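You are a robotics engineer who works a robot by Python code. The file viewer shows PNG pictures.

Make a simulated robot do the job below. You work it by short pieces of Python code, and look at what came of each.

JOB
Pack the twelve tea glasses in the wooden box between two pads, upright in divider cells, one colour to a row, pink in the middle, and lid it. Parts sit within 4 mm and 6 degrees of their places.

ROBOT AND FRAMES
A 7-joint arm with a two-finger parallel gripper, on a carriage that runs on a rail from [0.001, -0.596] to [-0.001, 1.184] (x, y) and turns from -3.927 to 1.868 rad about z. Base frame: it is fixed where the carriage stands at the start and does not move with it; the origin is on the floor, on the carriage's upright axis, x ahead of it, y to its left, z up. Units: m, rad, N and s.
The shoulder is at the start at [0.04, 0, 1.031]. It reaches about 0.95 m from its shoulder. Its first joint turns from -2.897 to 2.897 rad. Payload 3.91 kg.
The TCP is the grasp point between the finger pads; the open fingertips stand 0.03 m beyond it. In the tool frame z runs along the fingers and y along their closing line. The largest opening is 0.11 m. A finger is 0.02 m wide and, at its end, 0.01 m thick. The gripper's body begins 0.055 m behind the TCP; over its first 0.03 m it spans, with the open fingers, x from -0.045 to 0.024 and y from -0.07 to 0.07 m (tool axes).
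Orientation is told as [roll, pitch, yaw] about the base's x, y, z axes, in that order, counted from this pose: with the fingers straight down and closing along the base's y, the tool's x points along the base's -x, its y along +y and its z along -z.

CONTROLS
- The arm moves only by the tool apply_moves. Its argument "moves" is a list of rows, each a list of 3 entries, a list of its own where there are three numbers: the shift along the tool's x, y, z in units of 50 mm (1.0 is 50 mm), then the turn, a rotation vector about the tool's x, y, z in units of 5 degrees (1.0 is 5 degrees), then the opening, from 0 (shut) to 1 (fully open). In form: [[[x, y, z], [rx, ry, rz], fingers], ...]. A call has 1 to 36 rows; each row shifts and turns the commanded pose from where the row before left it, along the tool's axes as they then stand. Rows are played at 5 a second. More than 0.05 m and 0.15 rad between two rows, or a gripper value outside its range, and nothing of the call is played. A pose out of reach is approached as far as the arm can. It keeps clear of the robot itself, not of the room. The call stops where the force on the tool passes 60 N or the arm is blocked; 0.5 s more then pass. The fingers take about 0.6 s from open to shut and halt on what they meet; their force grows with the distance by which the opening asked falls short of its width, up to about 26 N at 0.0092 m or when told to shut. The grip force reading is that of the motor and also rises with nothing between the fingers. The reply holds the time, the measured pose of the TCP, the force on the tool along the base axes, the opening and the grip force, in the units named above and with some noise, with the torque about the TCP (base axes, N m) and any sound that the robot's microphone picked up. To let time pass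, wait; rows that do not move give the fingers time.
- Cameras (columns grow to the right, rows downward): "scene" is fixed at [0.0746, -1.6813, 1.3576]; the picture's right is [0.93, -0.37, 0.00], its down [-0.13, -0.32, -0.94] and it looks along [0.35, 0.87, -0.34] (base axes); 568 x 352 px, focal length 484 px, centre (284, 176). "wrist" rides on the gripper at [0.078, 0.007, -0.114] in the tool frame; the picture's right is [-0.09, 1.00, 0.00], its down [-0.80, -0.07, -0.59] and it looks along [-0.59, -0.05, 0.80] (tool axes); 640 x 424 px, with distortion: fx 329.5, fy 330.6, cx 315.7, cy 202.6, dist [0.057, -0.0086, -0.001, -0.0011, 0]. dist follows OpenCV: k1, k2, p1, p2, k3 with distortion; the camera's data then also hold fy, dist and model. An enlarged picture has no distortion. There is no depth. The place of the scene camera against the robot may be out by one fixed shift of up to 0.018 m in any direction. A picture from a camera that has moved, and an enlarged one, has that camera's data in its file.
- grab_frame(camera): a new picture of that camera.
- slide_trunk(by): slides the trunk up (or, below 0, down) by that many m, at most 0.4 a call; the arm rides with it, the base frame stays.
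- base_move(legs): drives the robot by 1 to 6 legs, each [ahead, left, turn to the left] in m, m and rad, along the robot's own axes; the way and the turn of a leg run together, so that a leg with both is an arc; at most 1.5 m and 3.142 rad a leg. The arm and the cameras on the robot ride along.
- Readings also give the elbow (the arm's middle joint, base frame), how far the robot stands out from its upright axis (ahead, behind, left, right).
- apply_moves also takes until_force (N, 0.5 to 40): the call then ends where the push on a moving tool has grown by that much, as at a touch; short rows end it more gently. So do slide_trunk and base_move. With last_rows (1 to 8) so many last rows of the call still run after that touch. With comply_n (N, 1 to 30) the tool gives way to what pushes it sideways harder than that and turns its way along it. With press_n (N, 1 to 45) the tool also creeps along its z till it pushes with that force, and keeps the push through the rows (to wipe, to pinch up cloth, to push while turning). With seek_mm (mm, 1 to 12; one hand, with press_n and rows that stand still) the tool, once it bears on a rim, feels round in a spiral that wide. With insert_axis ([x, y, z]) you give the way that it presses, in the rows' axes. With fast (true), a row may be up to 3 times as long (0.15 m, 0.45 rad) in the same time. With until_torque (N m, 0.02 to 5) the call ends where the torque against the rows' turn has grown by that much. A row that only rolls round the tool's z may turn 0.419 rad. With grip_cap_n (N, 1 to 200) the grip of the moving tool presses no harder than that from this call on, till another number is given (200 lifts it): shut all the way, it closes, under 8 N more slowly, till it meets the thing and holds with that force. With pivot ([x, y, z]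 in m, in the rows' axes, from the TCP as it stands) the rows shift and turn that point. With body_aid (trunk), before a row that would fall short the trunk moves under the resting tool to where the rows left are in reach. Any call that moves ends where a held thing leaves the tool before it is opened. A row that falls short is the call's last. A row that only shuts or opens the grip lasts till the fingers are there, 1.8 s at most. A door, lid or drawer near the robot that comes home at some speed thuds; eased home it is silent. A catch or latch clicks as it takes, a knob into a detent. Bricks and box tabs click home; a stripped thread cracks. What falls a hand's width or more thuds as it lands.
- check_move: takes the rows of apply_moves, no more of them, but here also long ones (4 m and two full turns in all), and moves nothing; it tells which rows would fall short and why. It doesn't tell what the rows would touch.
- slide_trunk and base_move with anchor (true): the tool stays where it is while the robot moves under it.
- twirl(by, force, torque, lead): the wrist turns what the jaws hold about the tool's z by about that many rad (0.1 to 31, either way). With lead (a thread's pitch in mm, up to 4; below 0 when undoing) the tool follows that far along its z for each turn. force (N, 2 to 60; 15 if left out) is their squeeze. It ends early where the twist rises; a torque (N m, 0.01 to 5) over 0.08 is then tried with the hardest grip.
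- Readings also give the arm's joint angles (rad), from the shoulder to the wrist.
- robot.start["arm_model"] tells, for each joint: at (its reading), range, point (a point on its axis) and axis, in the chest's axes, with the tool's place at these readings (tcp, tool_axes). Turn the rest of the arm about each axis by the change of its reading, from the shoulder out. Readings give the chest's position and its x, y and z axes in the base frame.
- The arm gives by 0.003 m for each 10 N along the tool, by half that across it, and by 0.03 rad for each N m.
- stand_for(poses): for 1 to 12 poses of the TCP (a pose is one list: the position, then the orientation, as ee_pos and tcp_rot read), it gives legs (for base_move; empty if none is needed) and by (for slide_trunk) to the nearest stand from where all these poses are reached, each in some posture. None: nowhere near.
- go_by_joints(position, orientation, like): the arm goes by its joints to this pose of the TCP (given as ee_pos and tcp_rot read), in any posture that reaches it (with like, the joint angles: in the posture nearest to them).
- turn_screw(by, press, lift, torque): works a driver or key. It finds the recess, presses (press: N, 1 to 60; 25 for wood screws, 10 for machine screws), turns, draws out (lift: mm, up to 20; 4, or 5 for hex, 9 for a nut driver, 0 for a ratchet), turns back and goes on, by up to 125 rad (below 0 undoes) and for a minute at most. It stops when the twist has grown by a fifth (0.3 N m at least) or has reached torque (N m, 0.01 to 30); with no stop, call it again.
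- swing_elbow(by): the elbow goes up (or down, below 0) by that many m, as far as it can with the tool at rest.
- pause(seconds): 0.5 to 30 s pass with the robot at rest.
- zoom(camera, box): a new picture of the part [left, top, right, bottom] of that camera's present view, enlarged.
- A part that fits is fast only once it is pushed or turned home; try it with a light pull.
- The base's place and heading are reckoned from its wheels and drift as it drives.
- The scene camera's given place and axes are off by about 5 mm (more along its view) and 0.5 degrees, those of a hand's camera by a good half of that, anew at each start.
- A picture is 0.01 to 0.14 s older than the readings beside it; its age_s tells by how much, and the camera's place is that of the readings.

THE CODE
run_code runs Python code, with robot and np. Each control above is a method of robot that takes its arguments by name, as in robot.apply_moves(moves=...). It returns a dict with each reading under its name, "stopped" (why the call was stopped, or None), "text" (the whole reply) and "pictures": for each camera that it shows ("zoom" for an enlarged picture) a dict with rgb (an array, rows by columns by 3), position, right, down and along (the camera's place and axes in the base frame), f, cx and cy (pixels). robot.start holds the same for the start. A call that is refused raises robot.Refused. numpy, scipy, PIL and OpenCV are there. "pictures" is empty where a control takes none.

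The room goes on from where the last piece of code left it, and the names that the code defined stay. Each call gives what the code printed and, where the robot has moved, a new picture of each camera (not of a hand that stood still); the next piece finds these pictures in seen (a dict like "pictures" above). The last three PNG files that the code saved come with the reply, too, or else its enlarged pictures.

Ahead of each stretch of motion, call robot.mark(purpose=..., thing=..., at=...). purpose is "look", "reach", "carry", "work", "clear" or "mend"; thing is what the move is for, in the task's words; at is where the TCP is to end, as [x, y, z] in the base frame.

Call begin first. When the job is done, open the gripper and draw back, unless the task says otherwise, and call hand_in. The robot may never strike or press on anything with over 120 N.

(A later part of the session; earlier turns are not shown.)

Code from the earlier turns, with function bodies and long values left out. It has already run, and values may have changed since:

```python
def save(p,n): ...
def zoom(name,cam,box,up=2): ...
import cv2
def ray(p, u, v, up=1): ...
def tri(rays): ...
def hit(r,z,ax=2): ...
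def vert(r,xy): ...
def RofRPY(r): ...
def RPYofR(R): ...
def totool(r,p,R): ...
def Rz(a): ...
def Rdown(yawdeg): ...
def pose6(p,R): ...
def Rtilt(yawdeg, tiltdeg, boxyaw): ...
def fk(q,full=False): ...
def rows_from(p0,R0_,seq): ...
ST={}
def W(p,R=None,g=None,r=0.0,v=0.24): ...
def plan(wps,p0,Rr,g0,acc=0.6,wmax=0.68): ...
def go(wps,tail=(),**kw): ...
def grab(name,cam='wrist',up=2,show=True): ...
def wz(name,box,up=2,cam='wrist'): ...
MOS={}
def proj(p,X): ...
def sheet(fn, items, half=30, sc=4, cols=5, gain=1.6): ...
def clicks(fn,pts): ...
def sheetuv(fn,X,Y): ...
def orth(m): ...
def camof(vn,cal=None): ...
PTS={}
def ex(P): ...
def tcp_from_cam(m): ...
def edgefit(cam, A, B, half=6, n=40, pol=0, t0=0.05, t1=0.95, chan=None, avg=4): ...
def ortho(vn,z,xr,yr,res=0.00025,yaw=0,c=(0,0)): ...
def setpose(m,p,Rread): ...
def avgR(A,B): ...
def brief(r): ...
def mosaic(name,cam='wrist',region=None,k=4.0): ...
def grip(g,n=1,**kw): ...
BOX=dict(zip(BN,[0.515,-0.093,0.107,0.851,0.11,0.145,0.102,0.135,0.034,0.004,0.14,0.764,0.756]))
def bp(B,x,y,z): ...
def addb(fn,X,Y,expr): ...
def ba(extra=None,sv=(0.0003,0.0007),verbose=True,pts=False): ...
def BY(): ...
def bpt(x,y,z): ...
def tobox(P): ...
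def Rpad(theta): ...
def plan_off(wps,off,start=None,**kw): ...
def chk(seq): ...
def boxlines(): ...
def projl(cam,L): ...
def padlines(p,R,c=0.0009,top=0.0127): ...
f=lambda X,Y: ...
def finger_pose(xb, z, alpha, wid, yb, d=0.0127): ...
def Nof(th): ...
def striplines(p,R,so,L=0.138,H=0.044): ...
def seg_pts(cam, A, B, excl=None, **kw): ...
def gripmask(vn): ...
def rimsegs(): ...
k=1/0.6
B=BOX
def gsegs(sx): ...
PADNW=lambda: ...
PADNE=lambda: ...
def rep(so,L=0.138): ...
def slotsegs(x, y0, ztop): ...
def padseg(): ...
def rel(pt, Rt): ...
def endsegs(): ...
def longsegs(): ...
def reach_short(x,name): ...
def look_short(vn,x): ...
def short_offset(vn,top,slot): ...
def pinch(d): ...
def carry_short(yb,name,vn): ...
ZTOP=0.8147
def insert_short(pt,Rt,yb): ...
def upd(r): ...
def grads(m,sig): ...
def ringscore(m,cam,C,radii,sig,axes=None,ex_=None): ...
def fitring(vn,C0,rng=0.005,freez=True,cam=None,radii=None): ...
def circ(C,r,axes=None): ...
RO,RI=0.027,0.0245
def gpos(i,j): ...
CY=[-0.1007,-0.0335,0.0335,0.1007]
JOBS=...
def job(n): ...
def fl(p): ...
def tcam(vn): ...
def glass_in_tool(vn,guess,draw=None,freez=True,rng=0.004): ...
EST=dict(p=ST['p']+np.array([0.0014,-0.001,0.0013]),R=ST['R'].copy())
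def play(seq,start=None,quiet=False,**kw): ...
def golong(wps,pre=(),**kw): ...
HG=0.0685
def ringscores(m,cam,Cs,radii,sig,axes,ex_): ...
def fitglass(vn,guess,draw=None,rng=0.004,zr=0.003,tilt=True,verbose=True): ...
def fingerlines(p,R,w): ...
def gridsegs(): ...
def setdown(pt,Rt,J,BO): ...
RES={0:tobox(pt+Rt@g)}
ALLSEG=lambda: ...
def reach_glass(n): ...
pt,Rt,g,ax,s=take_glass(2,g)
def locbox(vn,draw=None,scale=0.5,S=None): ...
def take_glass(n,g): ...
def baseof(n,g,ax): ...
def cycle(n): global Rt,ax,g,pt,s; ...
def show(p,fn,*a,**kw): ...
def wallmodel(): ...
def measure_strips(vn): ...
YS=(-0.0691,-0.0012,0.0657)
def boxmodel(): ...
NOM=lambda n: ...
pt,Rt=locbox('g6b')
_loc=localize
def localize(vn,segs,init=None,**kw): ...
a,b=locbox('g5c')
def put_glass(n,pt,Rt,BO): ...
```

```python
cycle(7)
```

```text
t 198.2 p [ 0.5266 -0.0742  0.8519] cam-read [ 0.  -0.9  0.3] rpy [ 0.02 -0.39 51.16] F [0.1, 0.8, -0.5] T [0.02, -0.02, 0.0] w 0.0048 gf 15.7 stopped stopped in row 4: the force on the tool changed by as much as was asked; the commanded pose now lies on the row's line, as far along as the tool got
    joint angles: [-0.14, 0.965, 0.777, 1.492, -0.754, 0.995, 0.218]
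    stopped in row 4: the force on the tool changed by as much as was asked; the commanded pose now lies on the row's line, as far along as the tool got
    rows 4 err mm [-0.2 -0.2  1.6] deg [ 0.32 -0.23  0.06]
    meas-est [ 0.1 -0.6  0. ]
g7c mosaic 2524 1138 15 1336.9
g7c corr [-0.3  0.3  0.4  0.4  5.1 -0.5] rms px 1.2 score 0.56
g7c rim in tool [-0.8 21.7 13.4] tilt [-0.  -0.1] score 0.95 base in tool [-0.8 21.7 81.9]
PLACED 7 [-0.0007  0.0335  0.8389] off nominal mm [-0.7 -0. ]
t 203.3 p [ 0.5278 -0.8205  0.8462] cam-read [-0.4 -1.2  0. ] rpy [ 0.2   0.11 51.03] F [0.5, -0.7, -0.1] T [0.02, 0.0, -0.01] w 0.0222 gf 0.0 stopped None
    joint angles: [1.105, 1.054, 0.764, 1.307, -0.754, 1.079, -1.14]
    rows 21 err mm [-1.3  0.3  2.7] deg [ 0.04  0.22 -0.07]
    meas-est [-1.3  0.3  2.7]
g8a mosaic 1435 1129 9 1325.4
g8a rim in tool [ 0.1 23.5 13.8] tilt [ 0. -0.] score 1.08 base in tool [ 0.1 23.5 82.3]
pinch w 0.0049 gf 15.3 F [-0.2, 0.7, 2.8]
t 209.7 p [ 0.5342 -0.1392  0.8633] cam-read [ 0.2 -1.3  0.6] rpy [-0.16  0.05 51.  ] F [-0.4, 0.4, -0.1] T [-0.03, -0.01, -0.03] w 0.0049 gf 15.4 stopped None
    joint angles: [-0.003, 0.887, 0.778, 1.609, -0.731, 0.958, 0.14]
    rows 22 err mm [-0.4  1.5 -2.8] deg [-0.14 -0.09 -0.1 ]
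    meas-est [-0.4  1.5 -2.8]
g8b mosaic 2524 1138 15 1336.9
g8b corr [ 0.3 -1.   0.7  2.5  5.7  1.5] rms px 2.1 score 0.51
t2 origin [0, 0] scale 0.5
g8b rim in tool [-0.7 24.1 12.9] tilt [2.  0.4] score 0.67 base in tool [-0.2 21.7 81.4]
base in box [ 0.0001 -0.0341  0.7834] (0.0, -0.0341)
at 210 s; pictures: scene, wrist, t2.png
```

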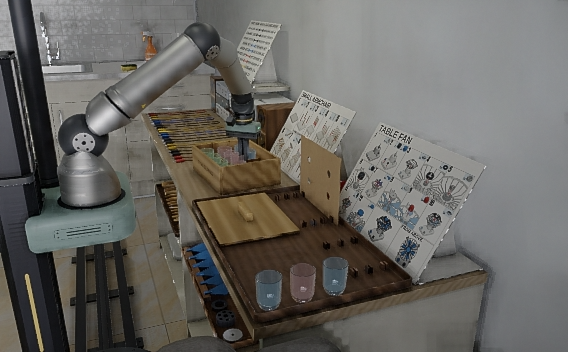

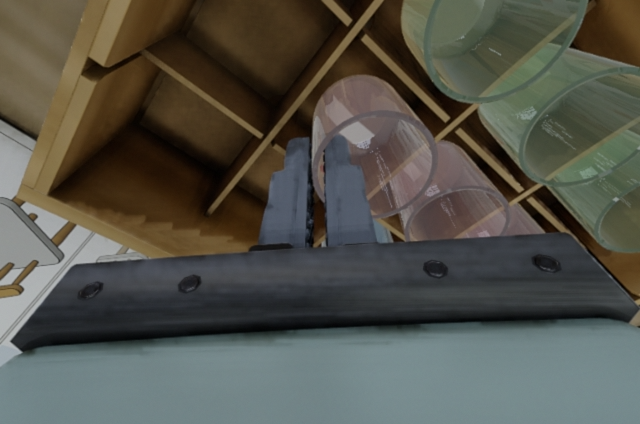

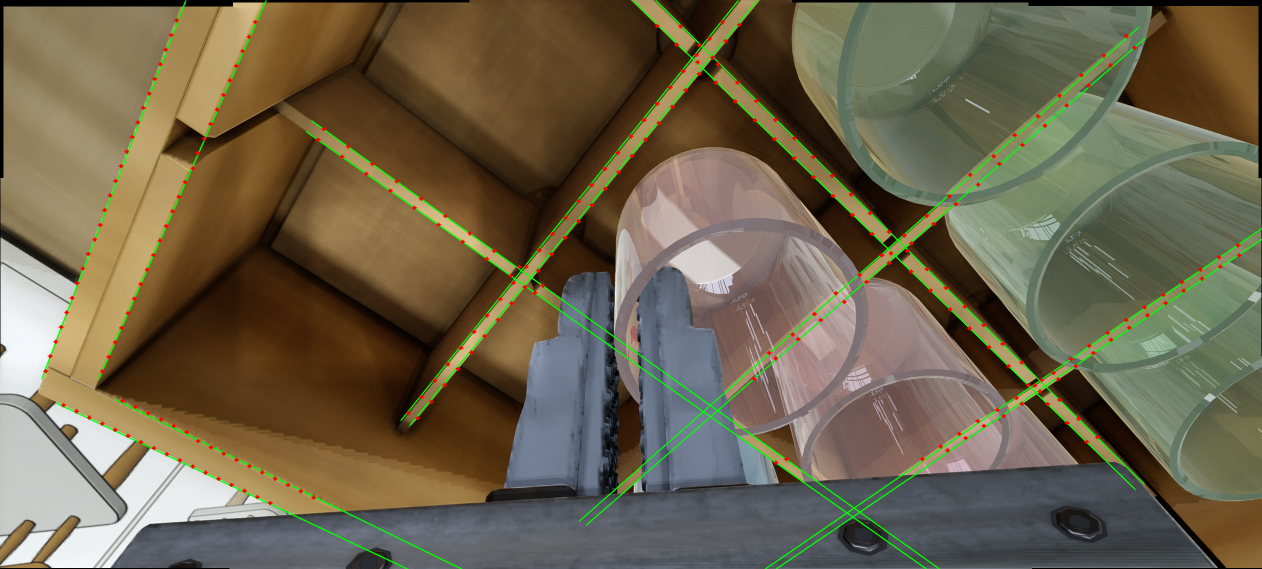

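```python
cycle(8)
```

```text
t 211.3 p [ 0.535 -0.14   0.852] cam-read [-0.3 -2.  -0.8] rpy [-0.07  0.11 50.99] F [0.8, -0.6, -0.4] T [0.01, 0.0, 0.03] w 0.0048 gf 15.9 stopped stopped in row 5: the force on the tool changed by as much as was asked; the commanded pose now lies on the row's line, as far along as the tool got
    joint angles: [-0.002, 0.911, 0.78, 1.611, -0.757, 0.946, 0.155]
    stopped in row 5: the force on the tool changed by as much as was asked; the commanded pose now lies on the row's line, as far along as the tool got
    rows 5 err mm [0.8 0.2 2.6] deg [-0.13  0.01 -0.11]
    meas-est [0.8 0.3 0. ]
g8c mosaic 2524 1138 15 1336.9
g8c corr [-0.4 -0.5  0.1  1.7  6.4  1.3] rms px 2.0 score 0.51
g8c rim in tool [-0.1 21.4 13.4] tilt [0.  0.1] score 1.01 base in tool [-0.1 21.4 81.9]
PLACED 8 [ 0.0002 -0.0343  0.8387] off nominal mm [ 0.2 -0.8]
t 216.5 p [ 0.3422 -0.8645  0.8445] cam-read [-1.  -1.1  0.4] rpy [-0.19  0.08 51.21] F [0.0, -0.7, 0.7] T [0.05, -0.03, -0.03] w 0.0214 gf 0.0 stopped None
    joint angles: [1.506, 0.864, 0.761, 1.724, -0.759, 0.869, -1.307]
    rows 21 err mm [1.5 0.3 1. ] deg [-0.18 -0.09  0.11]
    meas-est [1.5 0.3 1. ]
g9a mosaic 1435 1129 9 1325.4
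g9a rim in tool [  1.3 -23.7  12.2] tilt [ 0. -0.] score 1.04 base in tool [  1.3 -23.7  80.7]
pinch w 0.0047 gf 15.5 F [0.5, 0.4, 2.8]
t 223.3 p [ 0.5686 -0.1062  0.8657] cam-read [-0.  -1.8 -1.1] rpy [ 0.15 -0.03 51.11] F [-0.2, -0.6, -0.1] T [0.05, 0.04, 0.0] w 0.0047 gf 15.8 stopped None
    joint angles: [-0.086, 0.979, 0.77, 1.403, -0.724, 1.054, 0.094]
    rows 25 err mm [ 0.9  0.1 -0.3] deg [0.12 0.1  0.  ]
    meas-est [ 0.9  0.1 -0.3]
g9b mosaic 2524 1138 15 1336.9
g9b corr [-0.7 -0.4  0.2  3.6  0.9 -0.2] rms px 1.4 score 0.52
t2 origin [0, 0] scale 0.5
g9b rim in tool [ -0.1 -24.5  13. ] tilt [-1.1 -0.3] score 0.68 base in tool [ -0.5 -23.2  81.5]
base in box [ 0.0678 -0.0343  0.7851] (0.0672, -0.0341)
at 223 s; pictures: scene, wrist, t2.png
```

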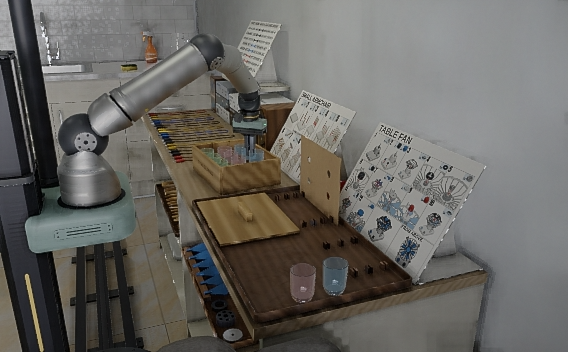

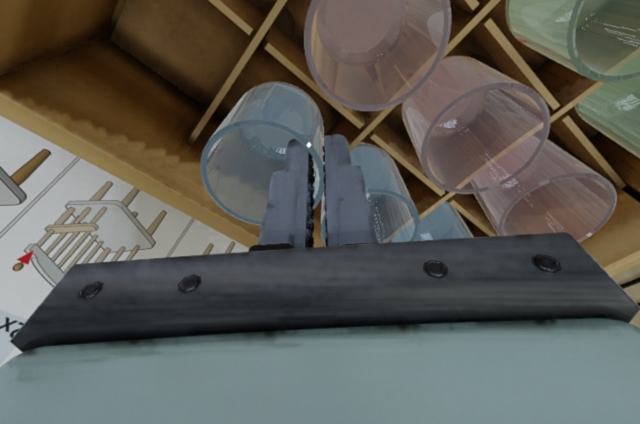

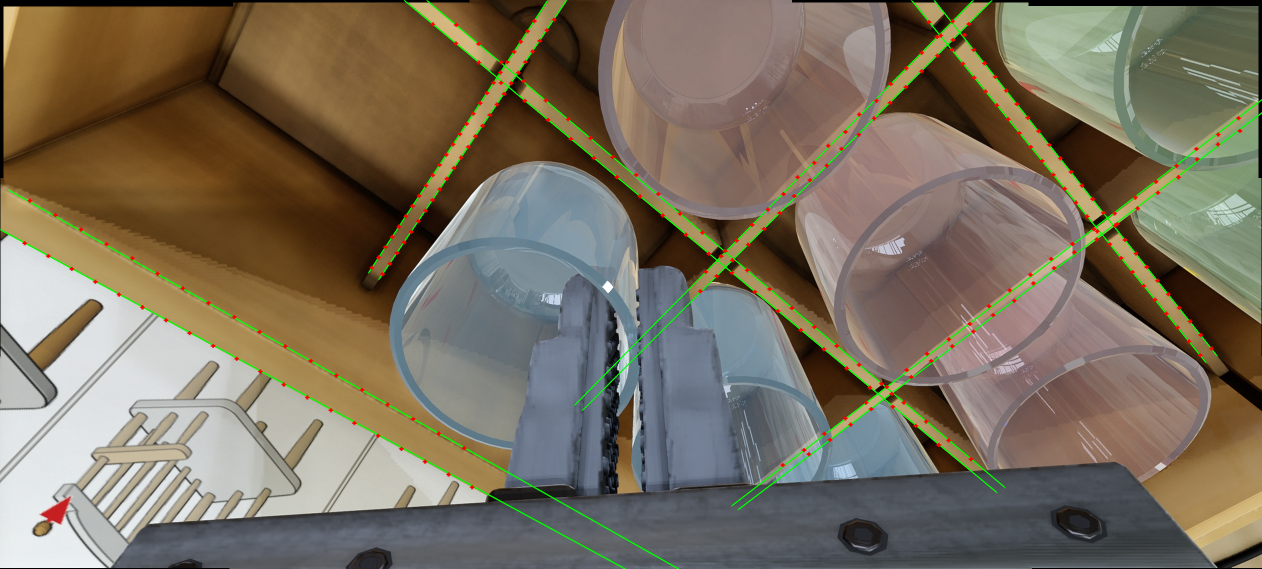

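```python
cycle(9)
```

```text
t 225.1 p [ 0.5657 -0.1057  0.851 ] cam-read [ 0.4 -1.7 -0.9] rpy [-0.49  0.17 51.05] F [0.1, 0.0, 0.0] T [0.0, 0.0, -0.02] w 0.0047 gf 15.8 stopped stopped in row 5: the force on the tool changed by as much as was asked; the commanded pose now lies on the row's line, as far along as the tool got
    joint angles: [-0.099, 0.993, 0.749, 1.412, -0.74, 1.03, 0.11]
    stopped in row 5: the force on the tool changed by as much as was asked; the commanded pose now lies on the row's line, as far along as the tool got
    rows 5 err mm [-1.3  0.3  1.4] deg [-0.44 -0.27 -0.06]
    meas-est [-1.4 -0.   0. ]
g9c mosaic 2524 1138 15 1336.9
g9c corr [ 0.8 -0.6  0.   3.3  1.7  0.5] rms px 1.4 score 0.47
g9c rim in tool [  0.9 -22.   12. ] tilt [ 0.1 -0. ] score 0.96 base in tool [  0.9 -22.   80.5]
PLACED 9 [ 0.0656 -0.0353  0.8391] off nominal mm [-1.4 -1.8]
t 230.5 p [ 0.4147 -0.8652  0.8441] cam-read [-0.5 -1.4  0.1] rpy [ 0.05 -0.02 51.27] F [-0.3, -0.5, -0.7] T [-0.03, 0.0, -0.02] w 0.0215 gf 0.1 stopped None
    joint angles: [1.346, 0.946, 0.742, 1.541, -0.738, 0.951, -1.269]
    rows 22 err mm [-0.9 -0.5  0.6] deg [0.05 0.03 0.16]
    meas-est [-0.9 -0.5  0.6]
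g10a mosaic 1435 1129 9 1325.4
g10a rim in tool [ -1.2 -25.6  10.6] tilt [0.1 0. ] score 0.94 base in tool [ -1.2 -25.6  79.1]
pinch w 0.0049 gf 15.4 F [1.3, -1.1, 2.8]
t 236.7 p [ 0.5083 -0.1799  0.8645] cam-read [-0.5 -2.3 -0.2] rpy [ 0.08 -0.25 50.89] F [0.0, 1.1, -1.5] T [-0.04, 0.0, 0.02] w 0.0049 gf 15.6 stopped None
    joint angles: [0.093, 0.805, 0.787, 1.777, -0.724, 0.874, 0.136]
    rows 22 err mm [ 0.3  0.3 -1.5] deg [ 0.24 -0.09 -0.21]
    meas-est [ 0.3  0.3 -1.5]
g10b mosaic 2524 1138 15 1336.9
g10b corr [ 0.2 -0.3  0.  -0.1 14.2 -1.3] rms px 1.9 score 0.43
t2 origin [0, 0] scale 0.5
g10b rim in tool [ -0.5 -24.5  14.4] tilt [-0.9 -0.5] score 0.66 base in tool [ -1.1 -23.4  82.9]
base in box [ 0.0007 -0.101   0.7822] (0.0, -0.1012)
at 237 s; pictures: scene, wrist, t2.png
```

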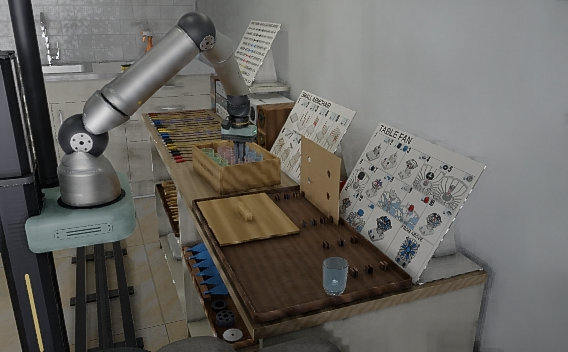

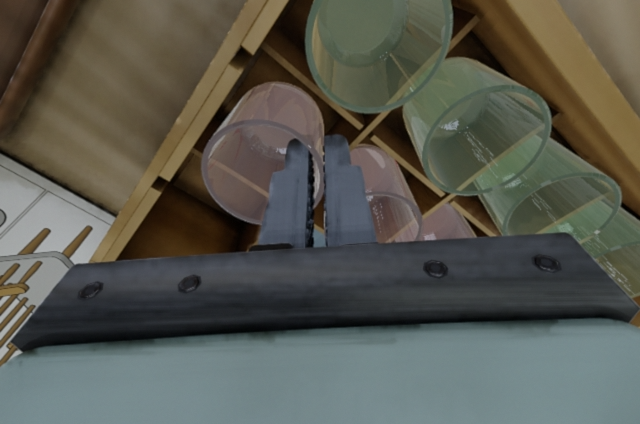

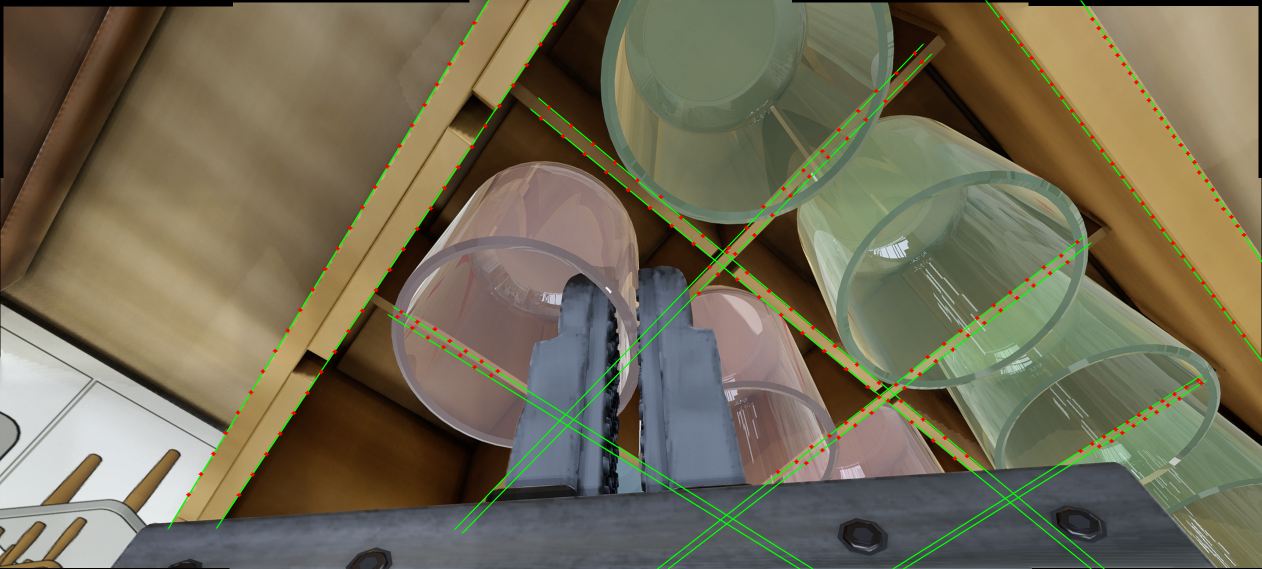

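```python
def localize(vn,segs,init=None,**kw):
    kw['sv']=(0.002,0.0007)
    init=(np.zeros(6) if init is None else np.array(init,float))+2e-4*np.array([1,1,1,0,0,0]);return _loc(vn,segs,init=init,**kw)
pt,Rt=locbox('g10b',draw='t2');print(tobox(pt+Rt@baseof(10,g,ax)))
for n,vn,gg_ in [(4,'g4c',[0.2,-21.6,12.0]),(9,'g9c',[0.9,-22,12])]:
    a,b=locbox(vn);print('   ',n,((tobox(a+b@np.array(gg_)*1e-3)[:2]-NOM(n))*1e3).round(1))
```

```text
g10b corr [-0.2 -0.3  0.5  0.4  0.6 -0.7] rms px 2.4 score 0.43
t2 origin [0, 0] scale 0.5
[ 0.0014 -0.101   0.783 ]
g4c corr [-0.4  0.  -0.1 -0.   0.2 -0.7] rms px 1.2 score 0.58
    4 [ 0.8 -2.5]
g9c corr [ 0.7 -0.5  0.   0.5  0.4 -0. ] rms px 1.4 score 0.47
    9 [-1.5 -1.7]
at 237 s; pictures: t2.png
```

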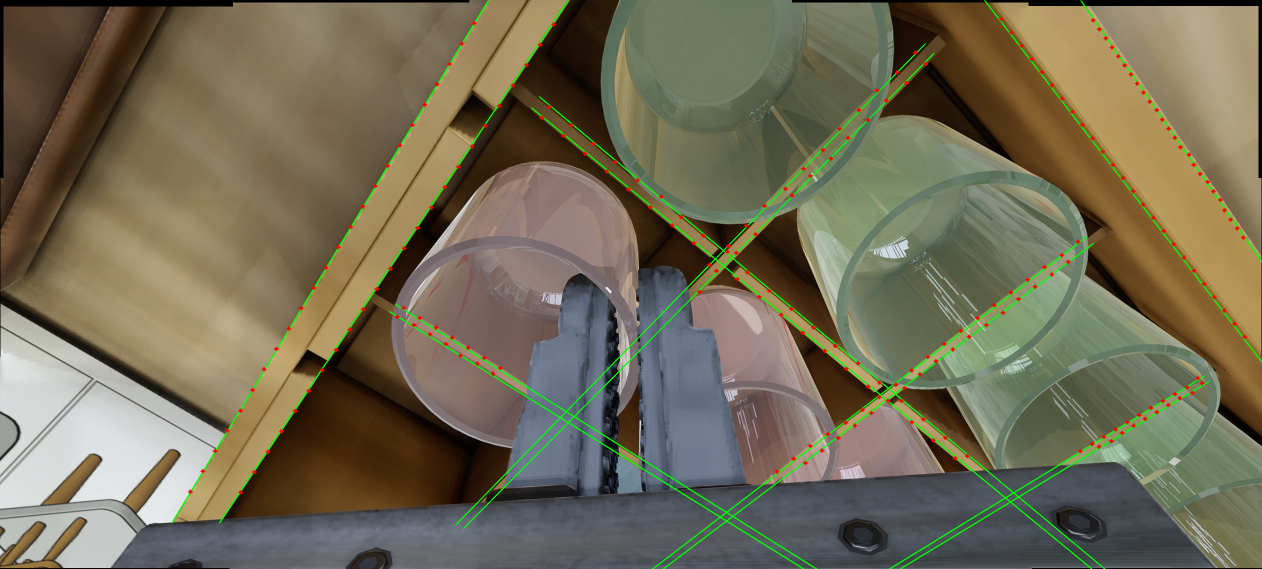

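```python
_b=baseof
def baseof(n,g,ax):
    b=_b(n,g,ax)
    if job(n)['sg']<0: b=np.array([b[0]+0.0008,-0.0218,b[2]])
    return b
CY[0]=-0.1009
cycle(10)
```

```text
t 237.9 p [ 0.5096 -0.18    0.8518] cam-read [-0.6 -1.6  0.3] rpy [ 0.01  0.4  51.4 ] F [1.0, 0.2, -0.7] T [-0.02, 0.02, 0.0] w 0.0049 gf 15.4 stopped None
    joint angles: [0.075, 0.826, 0.768, 1.775, -0.74, 0.862, 0.14]
    rows 4 err mm [ 1.9 -0.4  0.8] deg [-0.3   0.26  0.29]
    meas-est [ 1.9 -0.5  0.3]
g10c mosaic 2524 1138 15 1336.9
g10c corr [ 0.8  0.6 -0.9  0.9  0.6 -0.4] rms px 2.0 score 0.39
g10c rim in tool [  1.2 -21.4  13.1] tilt [-0. -0.] score 0.97 base in tool [  1.2 -21.4  81.6]
PLACED 10 [-0.0003 -0.1014  0.8382] off nominal mm [-0.3 -0.9]
t 243.0 p [ 0.4909 -0.8655  0.8424] cam-read [ 0.3 -1.6 -0.5] rpy [-0.06 -0.16 50.98] F [-0.4, -0.3, -0.7] T [0.0, 0.03, 0.0] w 0.0221 gf 0.0 stopped None
    joint angles: [1.19, 1.058, 0.752, 1.297, -0.744, 1.07, -1.241]
    rows 20 err mm [ 0.3 -0.8 -1.1] deg [ 0.09 -0.15 -0.12]
    meas-est [ 0.3 -0.8 -1.1]
g11a mosaic 1435 1129 9 1325.4
g11a rim in tool [ -0.2 -24.3   9.7] tilt [-0.   0.1] score 1.01 base in tool [ -0.2 -24.3  78.2]
pinch w 0.0048 gf 15.7 F [1.3, -1.4, 3.3]
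t 249.4 p [ 0.5736 -0.1717  0.8651] cam-read [-0.4 -1.1 -0.4] rpy [-0.02  0.18 50.98] F [-0.4, -0.1, -1.6] T [0.02, 0.03, -0.01] w 0.0048 gf 16.2 stopped None
    joint angles: [0.04, 0.922, 0.757, 1.517, -0.712, 0.997, 0.023]
    rows 23 err mm [-1.2  1.1 -1. ] deg [-0.15  0.1  -0.12]
    meas-est [-1.2  1.1 -1. ]
g11b mosaic 2524 1138 15 1336.9
g11b corr [ 0.1  0.   0.   0.5  0.1 -0.2] rms px 1.8 score 0.49
t2 origin [0, 0] scale 0.5
g11b rim in tool [ -0.4 -24.6  12.5] tilt [-0.8 -0.5] score 0.65 base in tool [ -1.  -23.6  81. ]
base in box [ 0.0662 -0.1002  0.7849] (0.0672, -0.1009)
at 249 s; pictures: scene, wrist, t2.png
```

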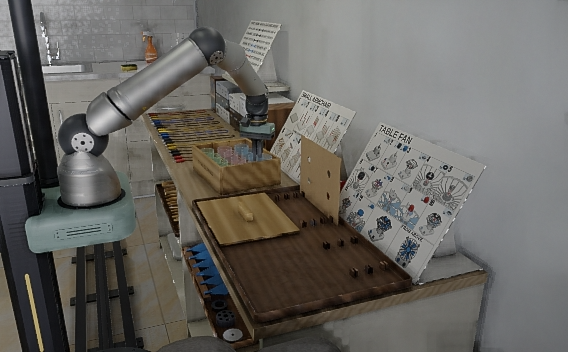

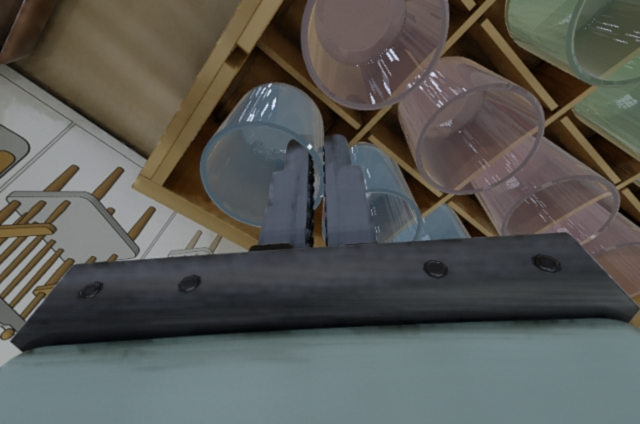

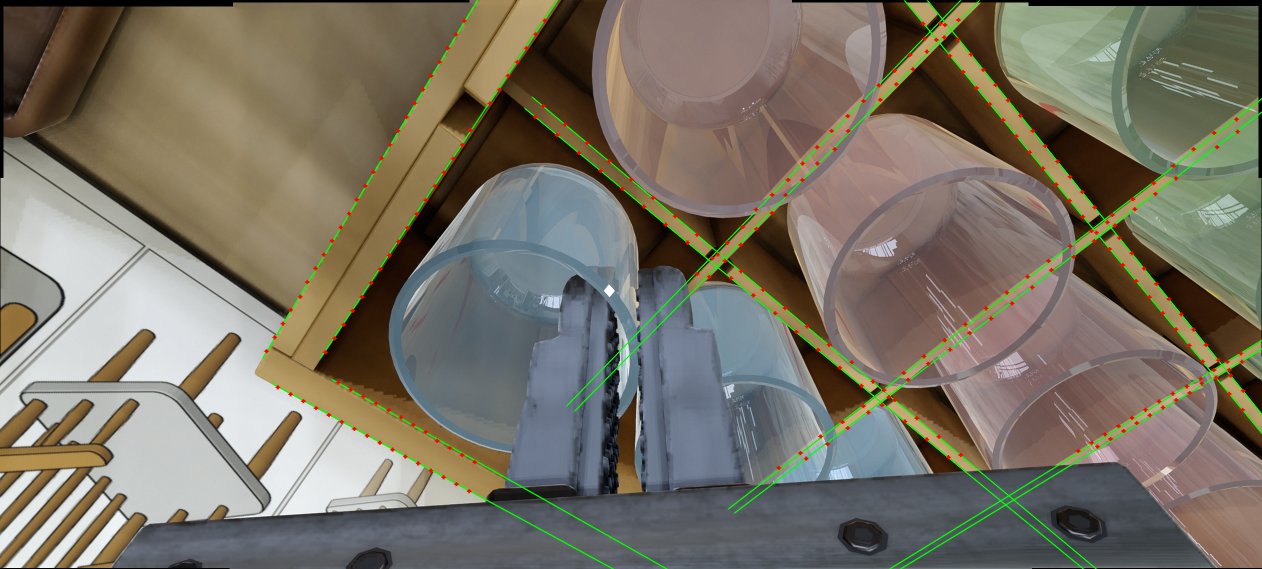

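```python
put_glass(11,pt,Rt,baseof(11,g,ax))
robot.mark(purpose='reach',thing='top pad',at=[0.6662,-0.4665,0.973])
p=EST['p']
golong([W([p[0],p[1],0.92],r=0.03,v=0.15),W([0.59,-0.235,1.06],Rdown(82),0.17)])
m=mosaic('ov');pt,Rt=locbox('ov')
SKIP=set()
L=[[a,b] for a,b,_ in boxmodel()[10:]]+[circ(bpt(RES[n][0],RES[n][1],0.8385),RO) for n in range(12)]
show(m,'t1',[700,0,2200,1050],0.9,lines=projl(camof('ov'),L),gain=1.7)
m=mosaic('sov','scene',[186,125,286,195],k=6.0);show(m,'t2',scale=2)
```

```text
t 251.2 p [ 0.5759 -0.1723  0.8492] cam-read [-0.6 -0.9 -0.6] rpy [ 0.06 -0.14 51.25] F [0.2, 0.1, -0.3] T [-0.01, -0.01, -0.02] w 0.0048 gf 15.7 stopped stopped in row 5: the force on the tool changed by as much as was asked; the commanded pose now lies on the row's line, as far along as the tool got
    joint angles: [0.047, 0.951, 0.764, 1.518, -0.745, 0.979, 0.031]
    stopped in row 5: the force on the tool changed by as much as was asked; the commanded pose now lies on the row's line, as far along as the tool got
    rows 5 err mm [1.3 0.2 0.1] deg [ 0.15 -0.05  0.15]
    meas-est [0.6 0.9 0. ]
g11c mosaic 2524 1138 15 1336.9
g11c corr [-1.   0.   1.1  0.2  0.1  0.4] rms px 1.8 score 0.46
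g11c rim in tool [  0.3 -21.3  11.2] tilt [ 0.1 -0. ] score 0.99 base in tool [  0.3 -21.3  79.7]
PLACED 11 [ 0.067  -0.1007  0.839 ] off nominal mm [ 0.  -0.2]
t 253.8 p [ 0.5903 -0.2356  1.0617] cam-read [ 0.8 -0.8 -0.4] rpy [ 0.07  0.17 81.93] F [-0.1, -0.3, -0.7] T [0.01, 0.01, 0.03] w 0.0189 gf 0.1 stopped None
    joint angles: [0.269, 0.742, 1.028, 1.353, -0.628, 1.391, -0.689]
    rows 8 err mm [ 0.3 -0.6  1.7] deg [-0.16  0.1  -0.07]
    meas-est [ 0.3 -0.6  1.7]
ov mosaic 2524 1138 15 1336.9
ov corr [-0.5  0.3 -0.2  0.4  0.2 -0.6] rms px 1.7 score 0.51
t1 origin [700, 0] scale 0.9
sov mosaic 601 420 4 2888.05
t2 origin [0, 0] scale 2
at 254 s; pictures: scene, wrist, t1.png, t2.png
```

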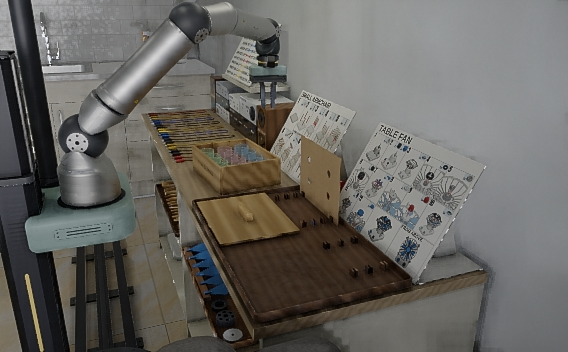

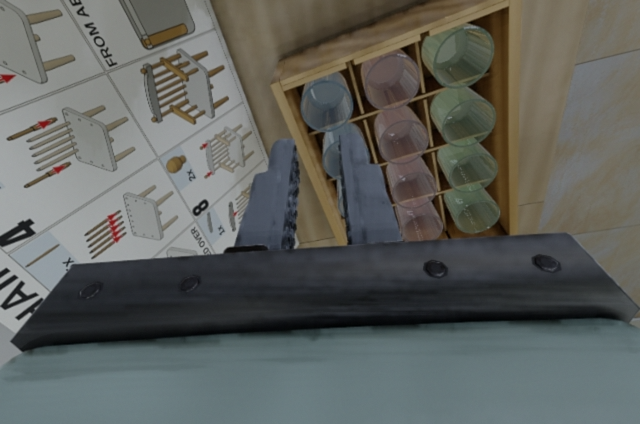

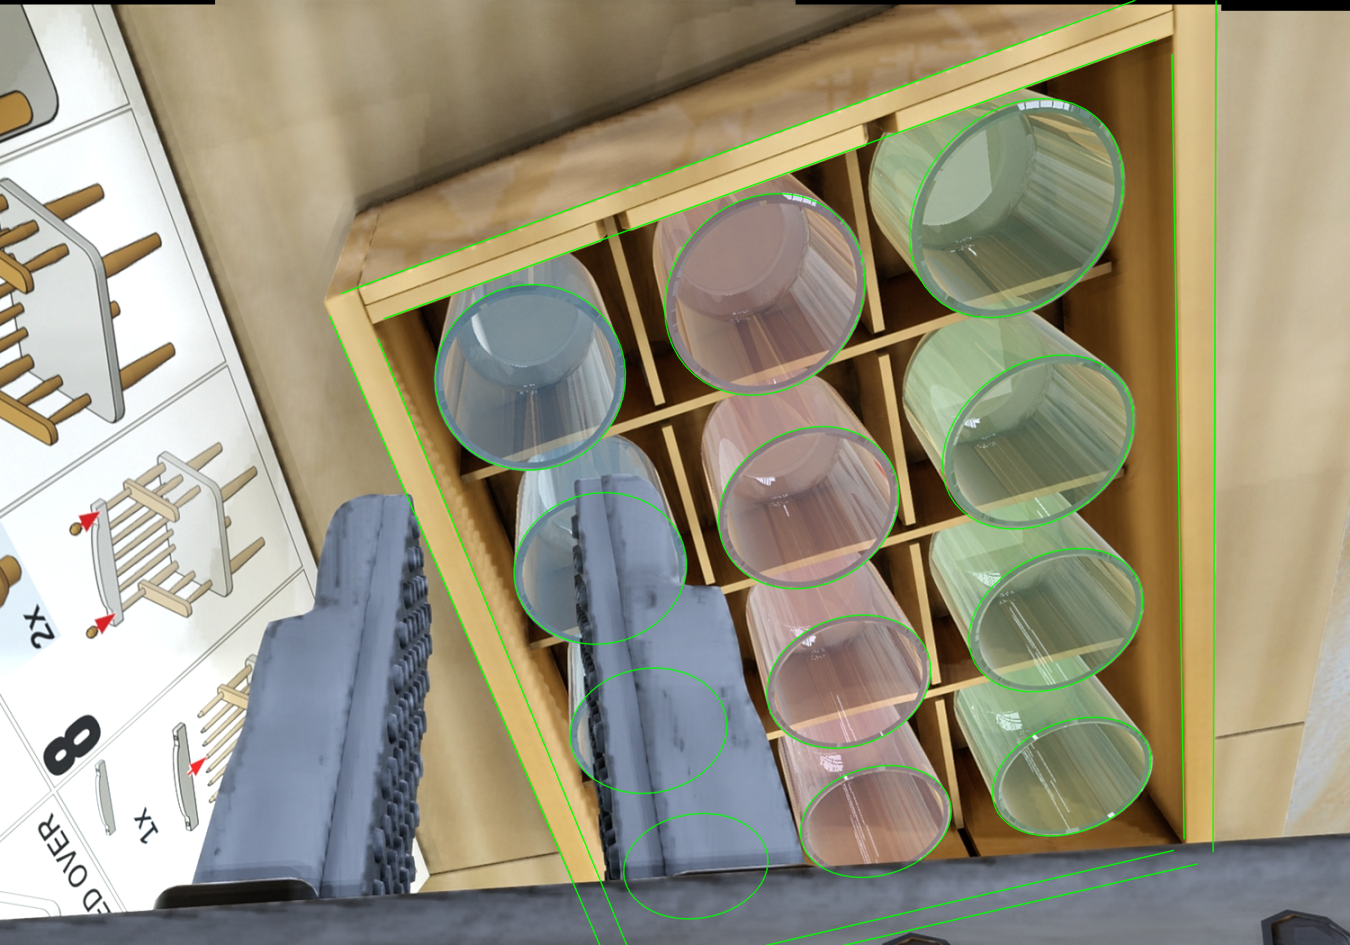

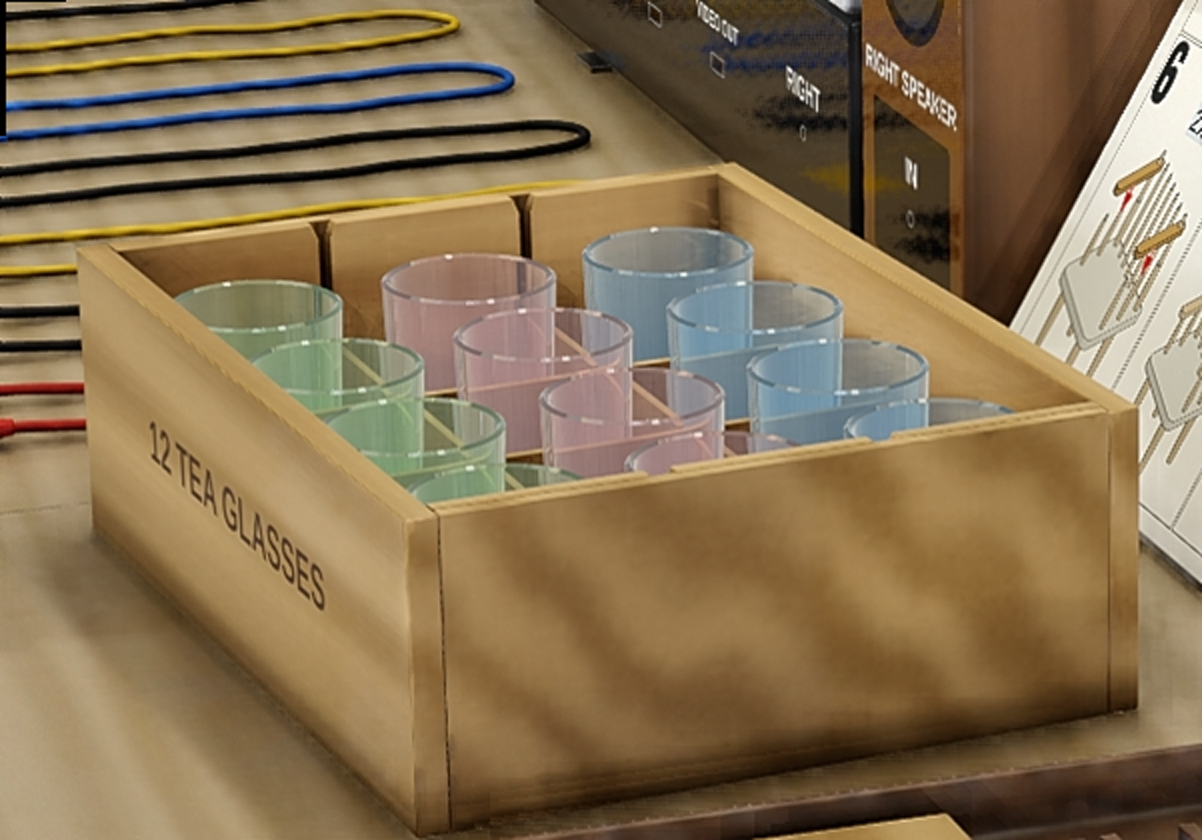

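```python
golong([W([0.6662,-0.4665,1.03],Rdown(90),0.17,r=0.028),W([0.6662,-0.4665,0.973],v=0.08)],grip_cap_n=200)
m=mosaic('p2',region=[200,0,480,285]);show(m,'t1',scale=0.8)
m=mosaic('sp2','scene',[280,105,375,235],k=6.0)
show(m,'t2',scale=1.3,lines=projl(camof('sp2'),fingerlines(ST['p'],ST['R'],ST['r']['gripper_width'])+padlines(ST['p'],ST['R'],0,0.011)))
```

```text
t 256.1 p [ 0.6666 -0.4649  0.972 ] cam-read [ 0.5 -1.6  0.5] rpy [-0.   -0.2  89.95] F [0.2, 0.4, 0.3] T [0.02, 0.03, -0.02] w 0.0189 gf 0.1 stopped None
    joint angles: [0.578, 0.941, 0.974, 1.257, -0.759, 1.318, -1.206]
    rows 9 err mm [ 0.4  1.6 -1. ] deg [ 0.2  -0.   -0.05]
    meas-est [ 0.4  1.6 -1. ]
p2 mosaic 1119 1128 6 1326.3000000000002
t1 origin [0, 0] scale 0.8
sp2 mosaic 571 778 6 2884.9
t2 origin [0, 0] scale 1.3
at 256 s; pictures: scene, wrist, t1.png, t2.png
```

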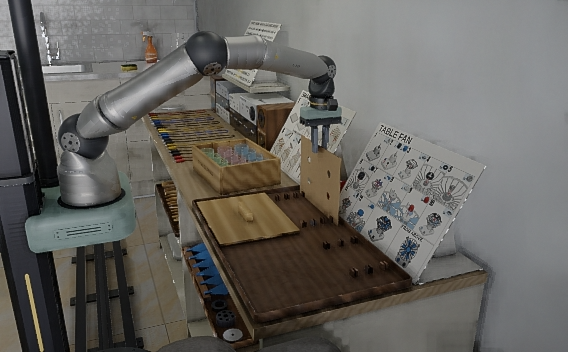

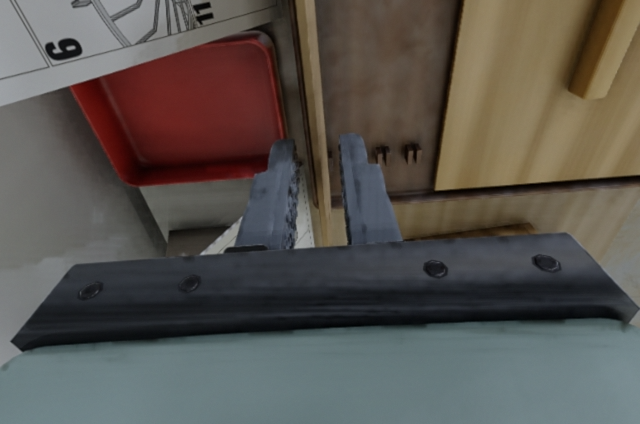

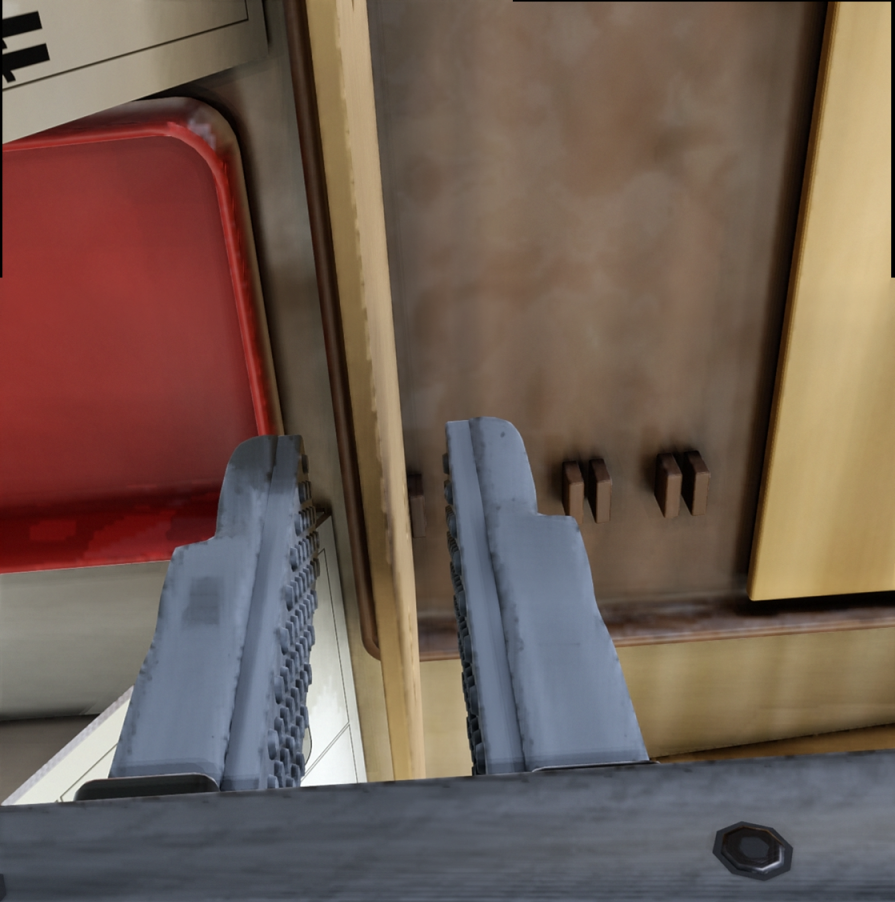

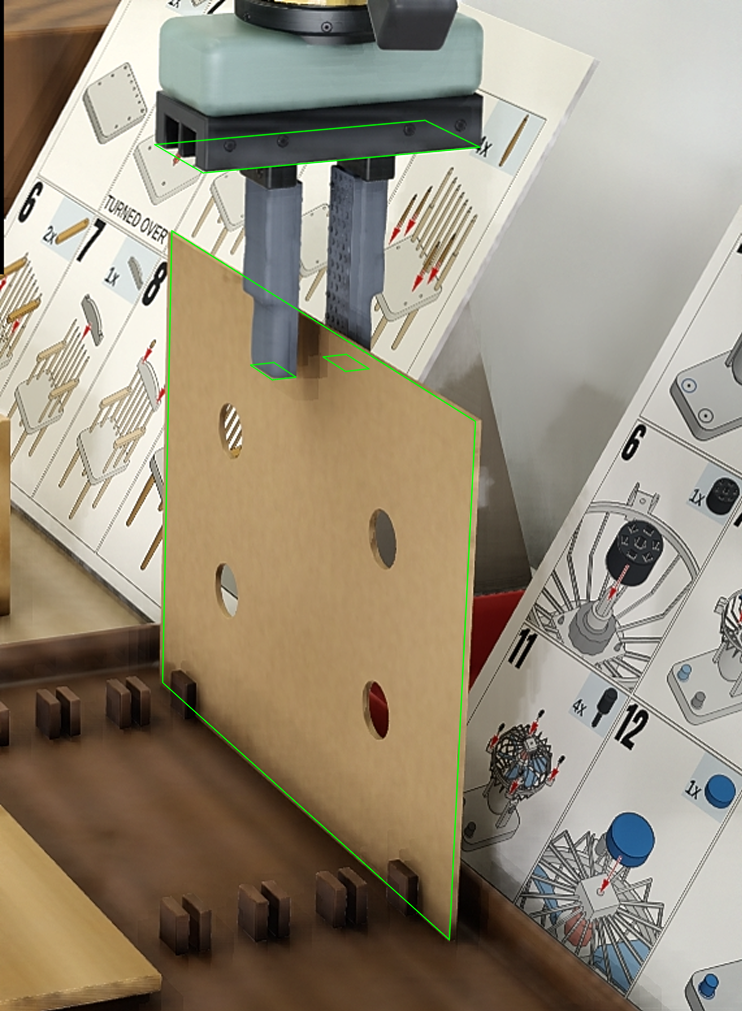

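```python
c=camof('p2');print('lid NE',hit(ray(c,751,600,0.8),PTS['lidNE'][2]),PTS['lidNE'])
print('top edge',[hit(ray(c,*uv,0.8),0.962) for uv in [(306,10),(335,10),(394,770),(412,770)]])
sheet('sh8',[('w22','corner',(318*k,543*k)),('w22','hole',(58*k,660*k)),('w17','corner',(176*k,548*k))],half=80,sc=2,cols=3)
```

```text
lid NE [ 0.5486 -0.3186  0.776 ] [ 0.5482 -0.3188  0.776 ]
top edge [array([ 0.6681, -0.5287,  0.962 ]), array([ 0.6653, -0.5285,  0.962 ]), array([ 0.6677, -0.4264,  0.962 ]), array([ 0.6649, -0.4261,  0.962 ])]
at 256 s; pictures: sh8.png
```

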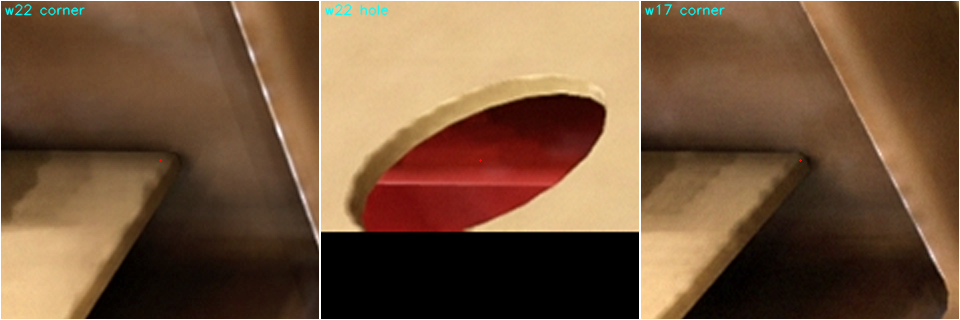

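```python
for vn,X,Y in [('w22',170,152),('w22',68,318),('w22',606,103),('w22',346,210),('w17',806,152),('w17',654,318)]:
    print(vn,hit(ray(camof(vn),*sheetuv('sh8',X,Y)[1]),0.665,0))
cs=camof('sp2')
for uv in [(168,232),(474,421),(231,430),(383,539),(227,590),(376,710)]: print(uv,hit(ray(cs,*uv,1.3),0.665,0))
```

```text
w22 [ 0.665  -0.335   0.7653]
w22 [ 0.665  -0.3341  0.7948]
w22 [ 0.665  -0.3908  0.8227]
w22 [ 0.665  -0.4078  0.8376]
w17 [ 0.665  -0.3345  0.7638]
w17 [ 0.665  -0.3353  0.7937]
(168, 232) [ 0.665  -0.3338  0.9611]
(474, 421) [ 0.665  -0.5975  0.9613]
(231, 430) [ 0.665  -0.3993  0.8971]
(383, 539) [ 0.665  -0.5333  0.8967]
(227, 590) [ 0.665  -0.3993  0.8297]
(376, 710) [ 0.665  -0.5332  0.8295]
at 256 s; pictures: none, as the robot has not moved
```

```python
grip(0.0)
FP=np.array([0.0011,0.0015,0.2075])
robot.mark(purpose='carry',thing='top pad',at=fl(bpt(0.098,0,0.840)-Rpad(10)@FP))
S=(EST['p'].copy(),EST['R'].copy());F0=S[0]+S[1]@FP
seq=plan_off([W([F0[0],F0[1],0.895],r=0.05,v=0.15),W(bpt(0.091,0,0.863),Rpad(13),v=0.12)],FP,start=S,wmax=0.5)
rows=rows_from(*S,seq);print(len(rows),max(np.linalg.norm(r[0])*0.05 for r in rows),robot.check_move(moves=rows)['text'])
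for p,R,g in seq: print(p,tobox(p+R@(FP-[0.132,0,0])))
```

```text
t 256.6 p [ 0.6665 -0.465   0.9721] cam-read [ 0.5 -1.6  0.4] rpy [-0.01 -0.2  89.96] F [-0.8, -0.1, 1.0] T [0.0, -0.01, 0.0] w 0.002 gf 25.6 stopped None
    mean force: [0.05, 0.18, -0.1]
    joint angles: [0.578, 0.941, 0.974, 1.257, -0.759, 1.318, -1.206]
    rows 1 err mm [-0.1 -0.1  0.2] deg [-0.   -0.01  0.01]
    meas-est [ 0.2  1.  -0.6]
21 0.035728727202884177 every row is in reach
[ 0.6664 -0.4657  0.9881] [ 0.1243 -0.2565  0.781 ]
[ 0.6664 -0.4657  1.0174] [ 0.1243 -0.2565  0.8104]
[ 0.6664 -0.4657  1.0469] [ 0.1243 -0.2565  0.8399]
[ 0.663  -0.462   1.0759] [ 0.124  -0.2526  0.869 ]
[ 0.646  -0.4435  1.0948] [ 0.1224 -0.2331  0.8889]
[ 0.6218 -0.4172  1.095 ] [ 0.1201 -0.2051  0.8921]
[ 0.6015 -0.3948  1.0895] [ 0.1181 -0.1813  0.8905]
[ 0.5817 -0.3727  1.0827] [ 0.116  -0.1578  0.8889]
[ 0.5624 -0.3507  1.0746] [ 0.114  -0.1342  0.8872]
[ 0.5436 -0.3288  1.0652] [ 0.1119 -0.1107  0.8855]
[ 0.5255 -0.3069  1.0546] [ 0.1098 -0.0871  0.8836]
[ 0.5082 -0.285   1.0429] [ 0.1078 -0.0636  0.8817]
[ 0.4917 -0.2632  1.03  ] [ 0.1057 -0.0401  0.8797]
[ 0.4762 -0.2413  1.0162] [ 0.1036 -0.0165  0.8777]
[ 0.4616 -0.2195  1.0014] [0.1015 0.007  0.8756]
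[ 0.4482 -0.1977  0.9858] [0.0995 0.0305 0.8733]
[ 0.4359 -0.1759  0.9695] [0.0975 0.054  0.8711]
[ 0.4248 -0.1541  0.9524] [0.0955 0.0775 0.8687]
[ 0.415  -0.1322  0.9348] [0.0935 0.101  0.8663]
[ 0.4072 -0.1123  0.9185] [0.0918 0.1223 0.8641]
[ 0.404  -0.1035  0.9111] [0.091  0.1318 0.8631]
at 257 s; pictures: scene, wrist
```

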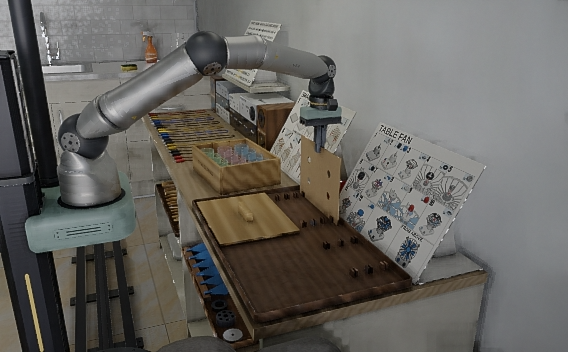

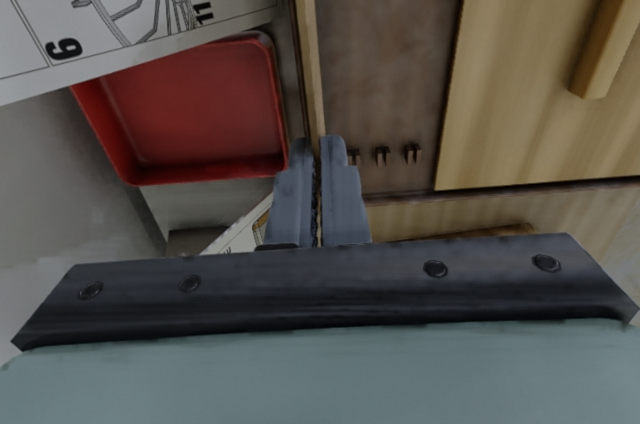

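```python
play(seq,start=S)
m=mosaic('tp1');pt,Rt=locbox('tp1',draw='t1',scale=0.6)
def padrep(pt,Rt): print('F',tobox(pt+Rt@FP),[tobox(pt+Rt@(FP+[a,0,b])) for a in(-0.1318,0.1318) for b in (0,-0.1967)])
padrep(pt,Rt)
m=mosaic('stp1','scene',[140,105,300,210],k=5.0)
show(m,'t2',scale=1.6,lines=projl(camof('stp1'),padlines(pt,Rt,0.0011,0.0108)))
```

```text
t 261.3 p [ 0.4047 -0.1042  0.9119] cam-read [-0.3 -1.  -1.5] rpy [-77.11  -0.11  96.22] F [-0.1, -0.7, 0.4] T [-0.02, 0.03, 0.02] w 0.002 gf 26.0 stopped None
    joint angles: [-0.365, 0.862, 0.763, 2.384, -2.335, 1.712, 1.15]
    rows 21 err mm [ 0.6 -0.7  0.8] deg [ 0.13 -0.09  0.12]
    meas-est [ 0.6 -0.7  0.8]
tp1 mosaic 2524 1138 15 1336.9
tp1 corr [-5.2 -1.4  0.5  0.3 -0.6  0. ] rms px 2.0 score 0.09
t1 origin [0, 0] scale 0.6
F [ 0.0865 -0.001   0.8647] [array([0.0863, 0.1308, 0.865 ]), array([-0.1055,  0.1303,  0.9088]), array([ 0.0868, -0.1328,  0.8644]), array([-0.1049, -0.1333,  0.9082])]
stp1 mosaic 800 523 4 2403.3
t2 origin [0, 0] scale 1.6
at 261 s; pictures: scene, wrist, t1.png, t2.png
```

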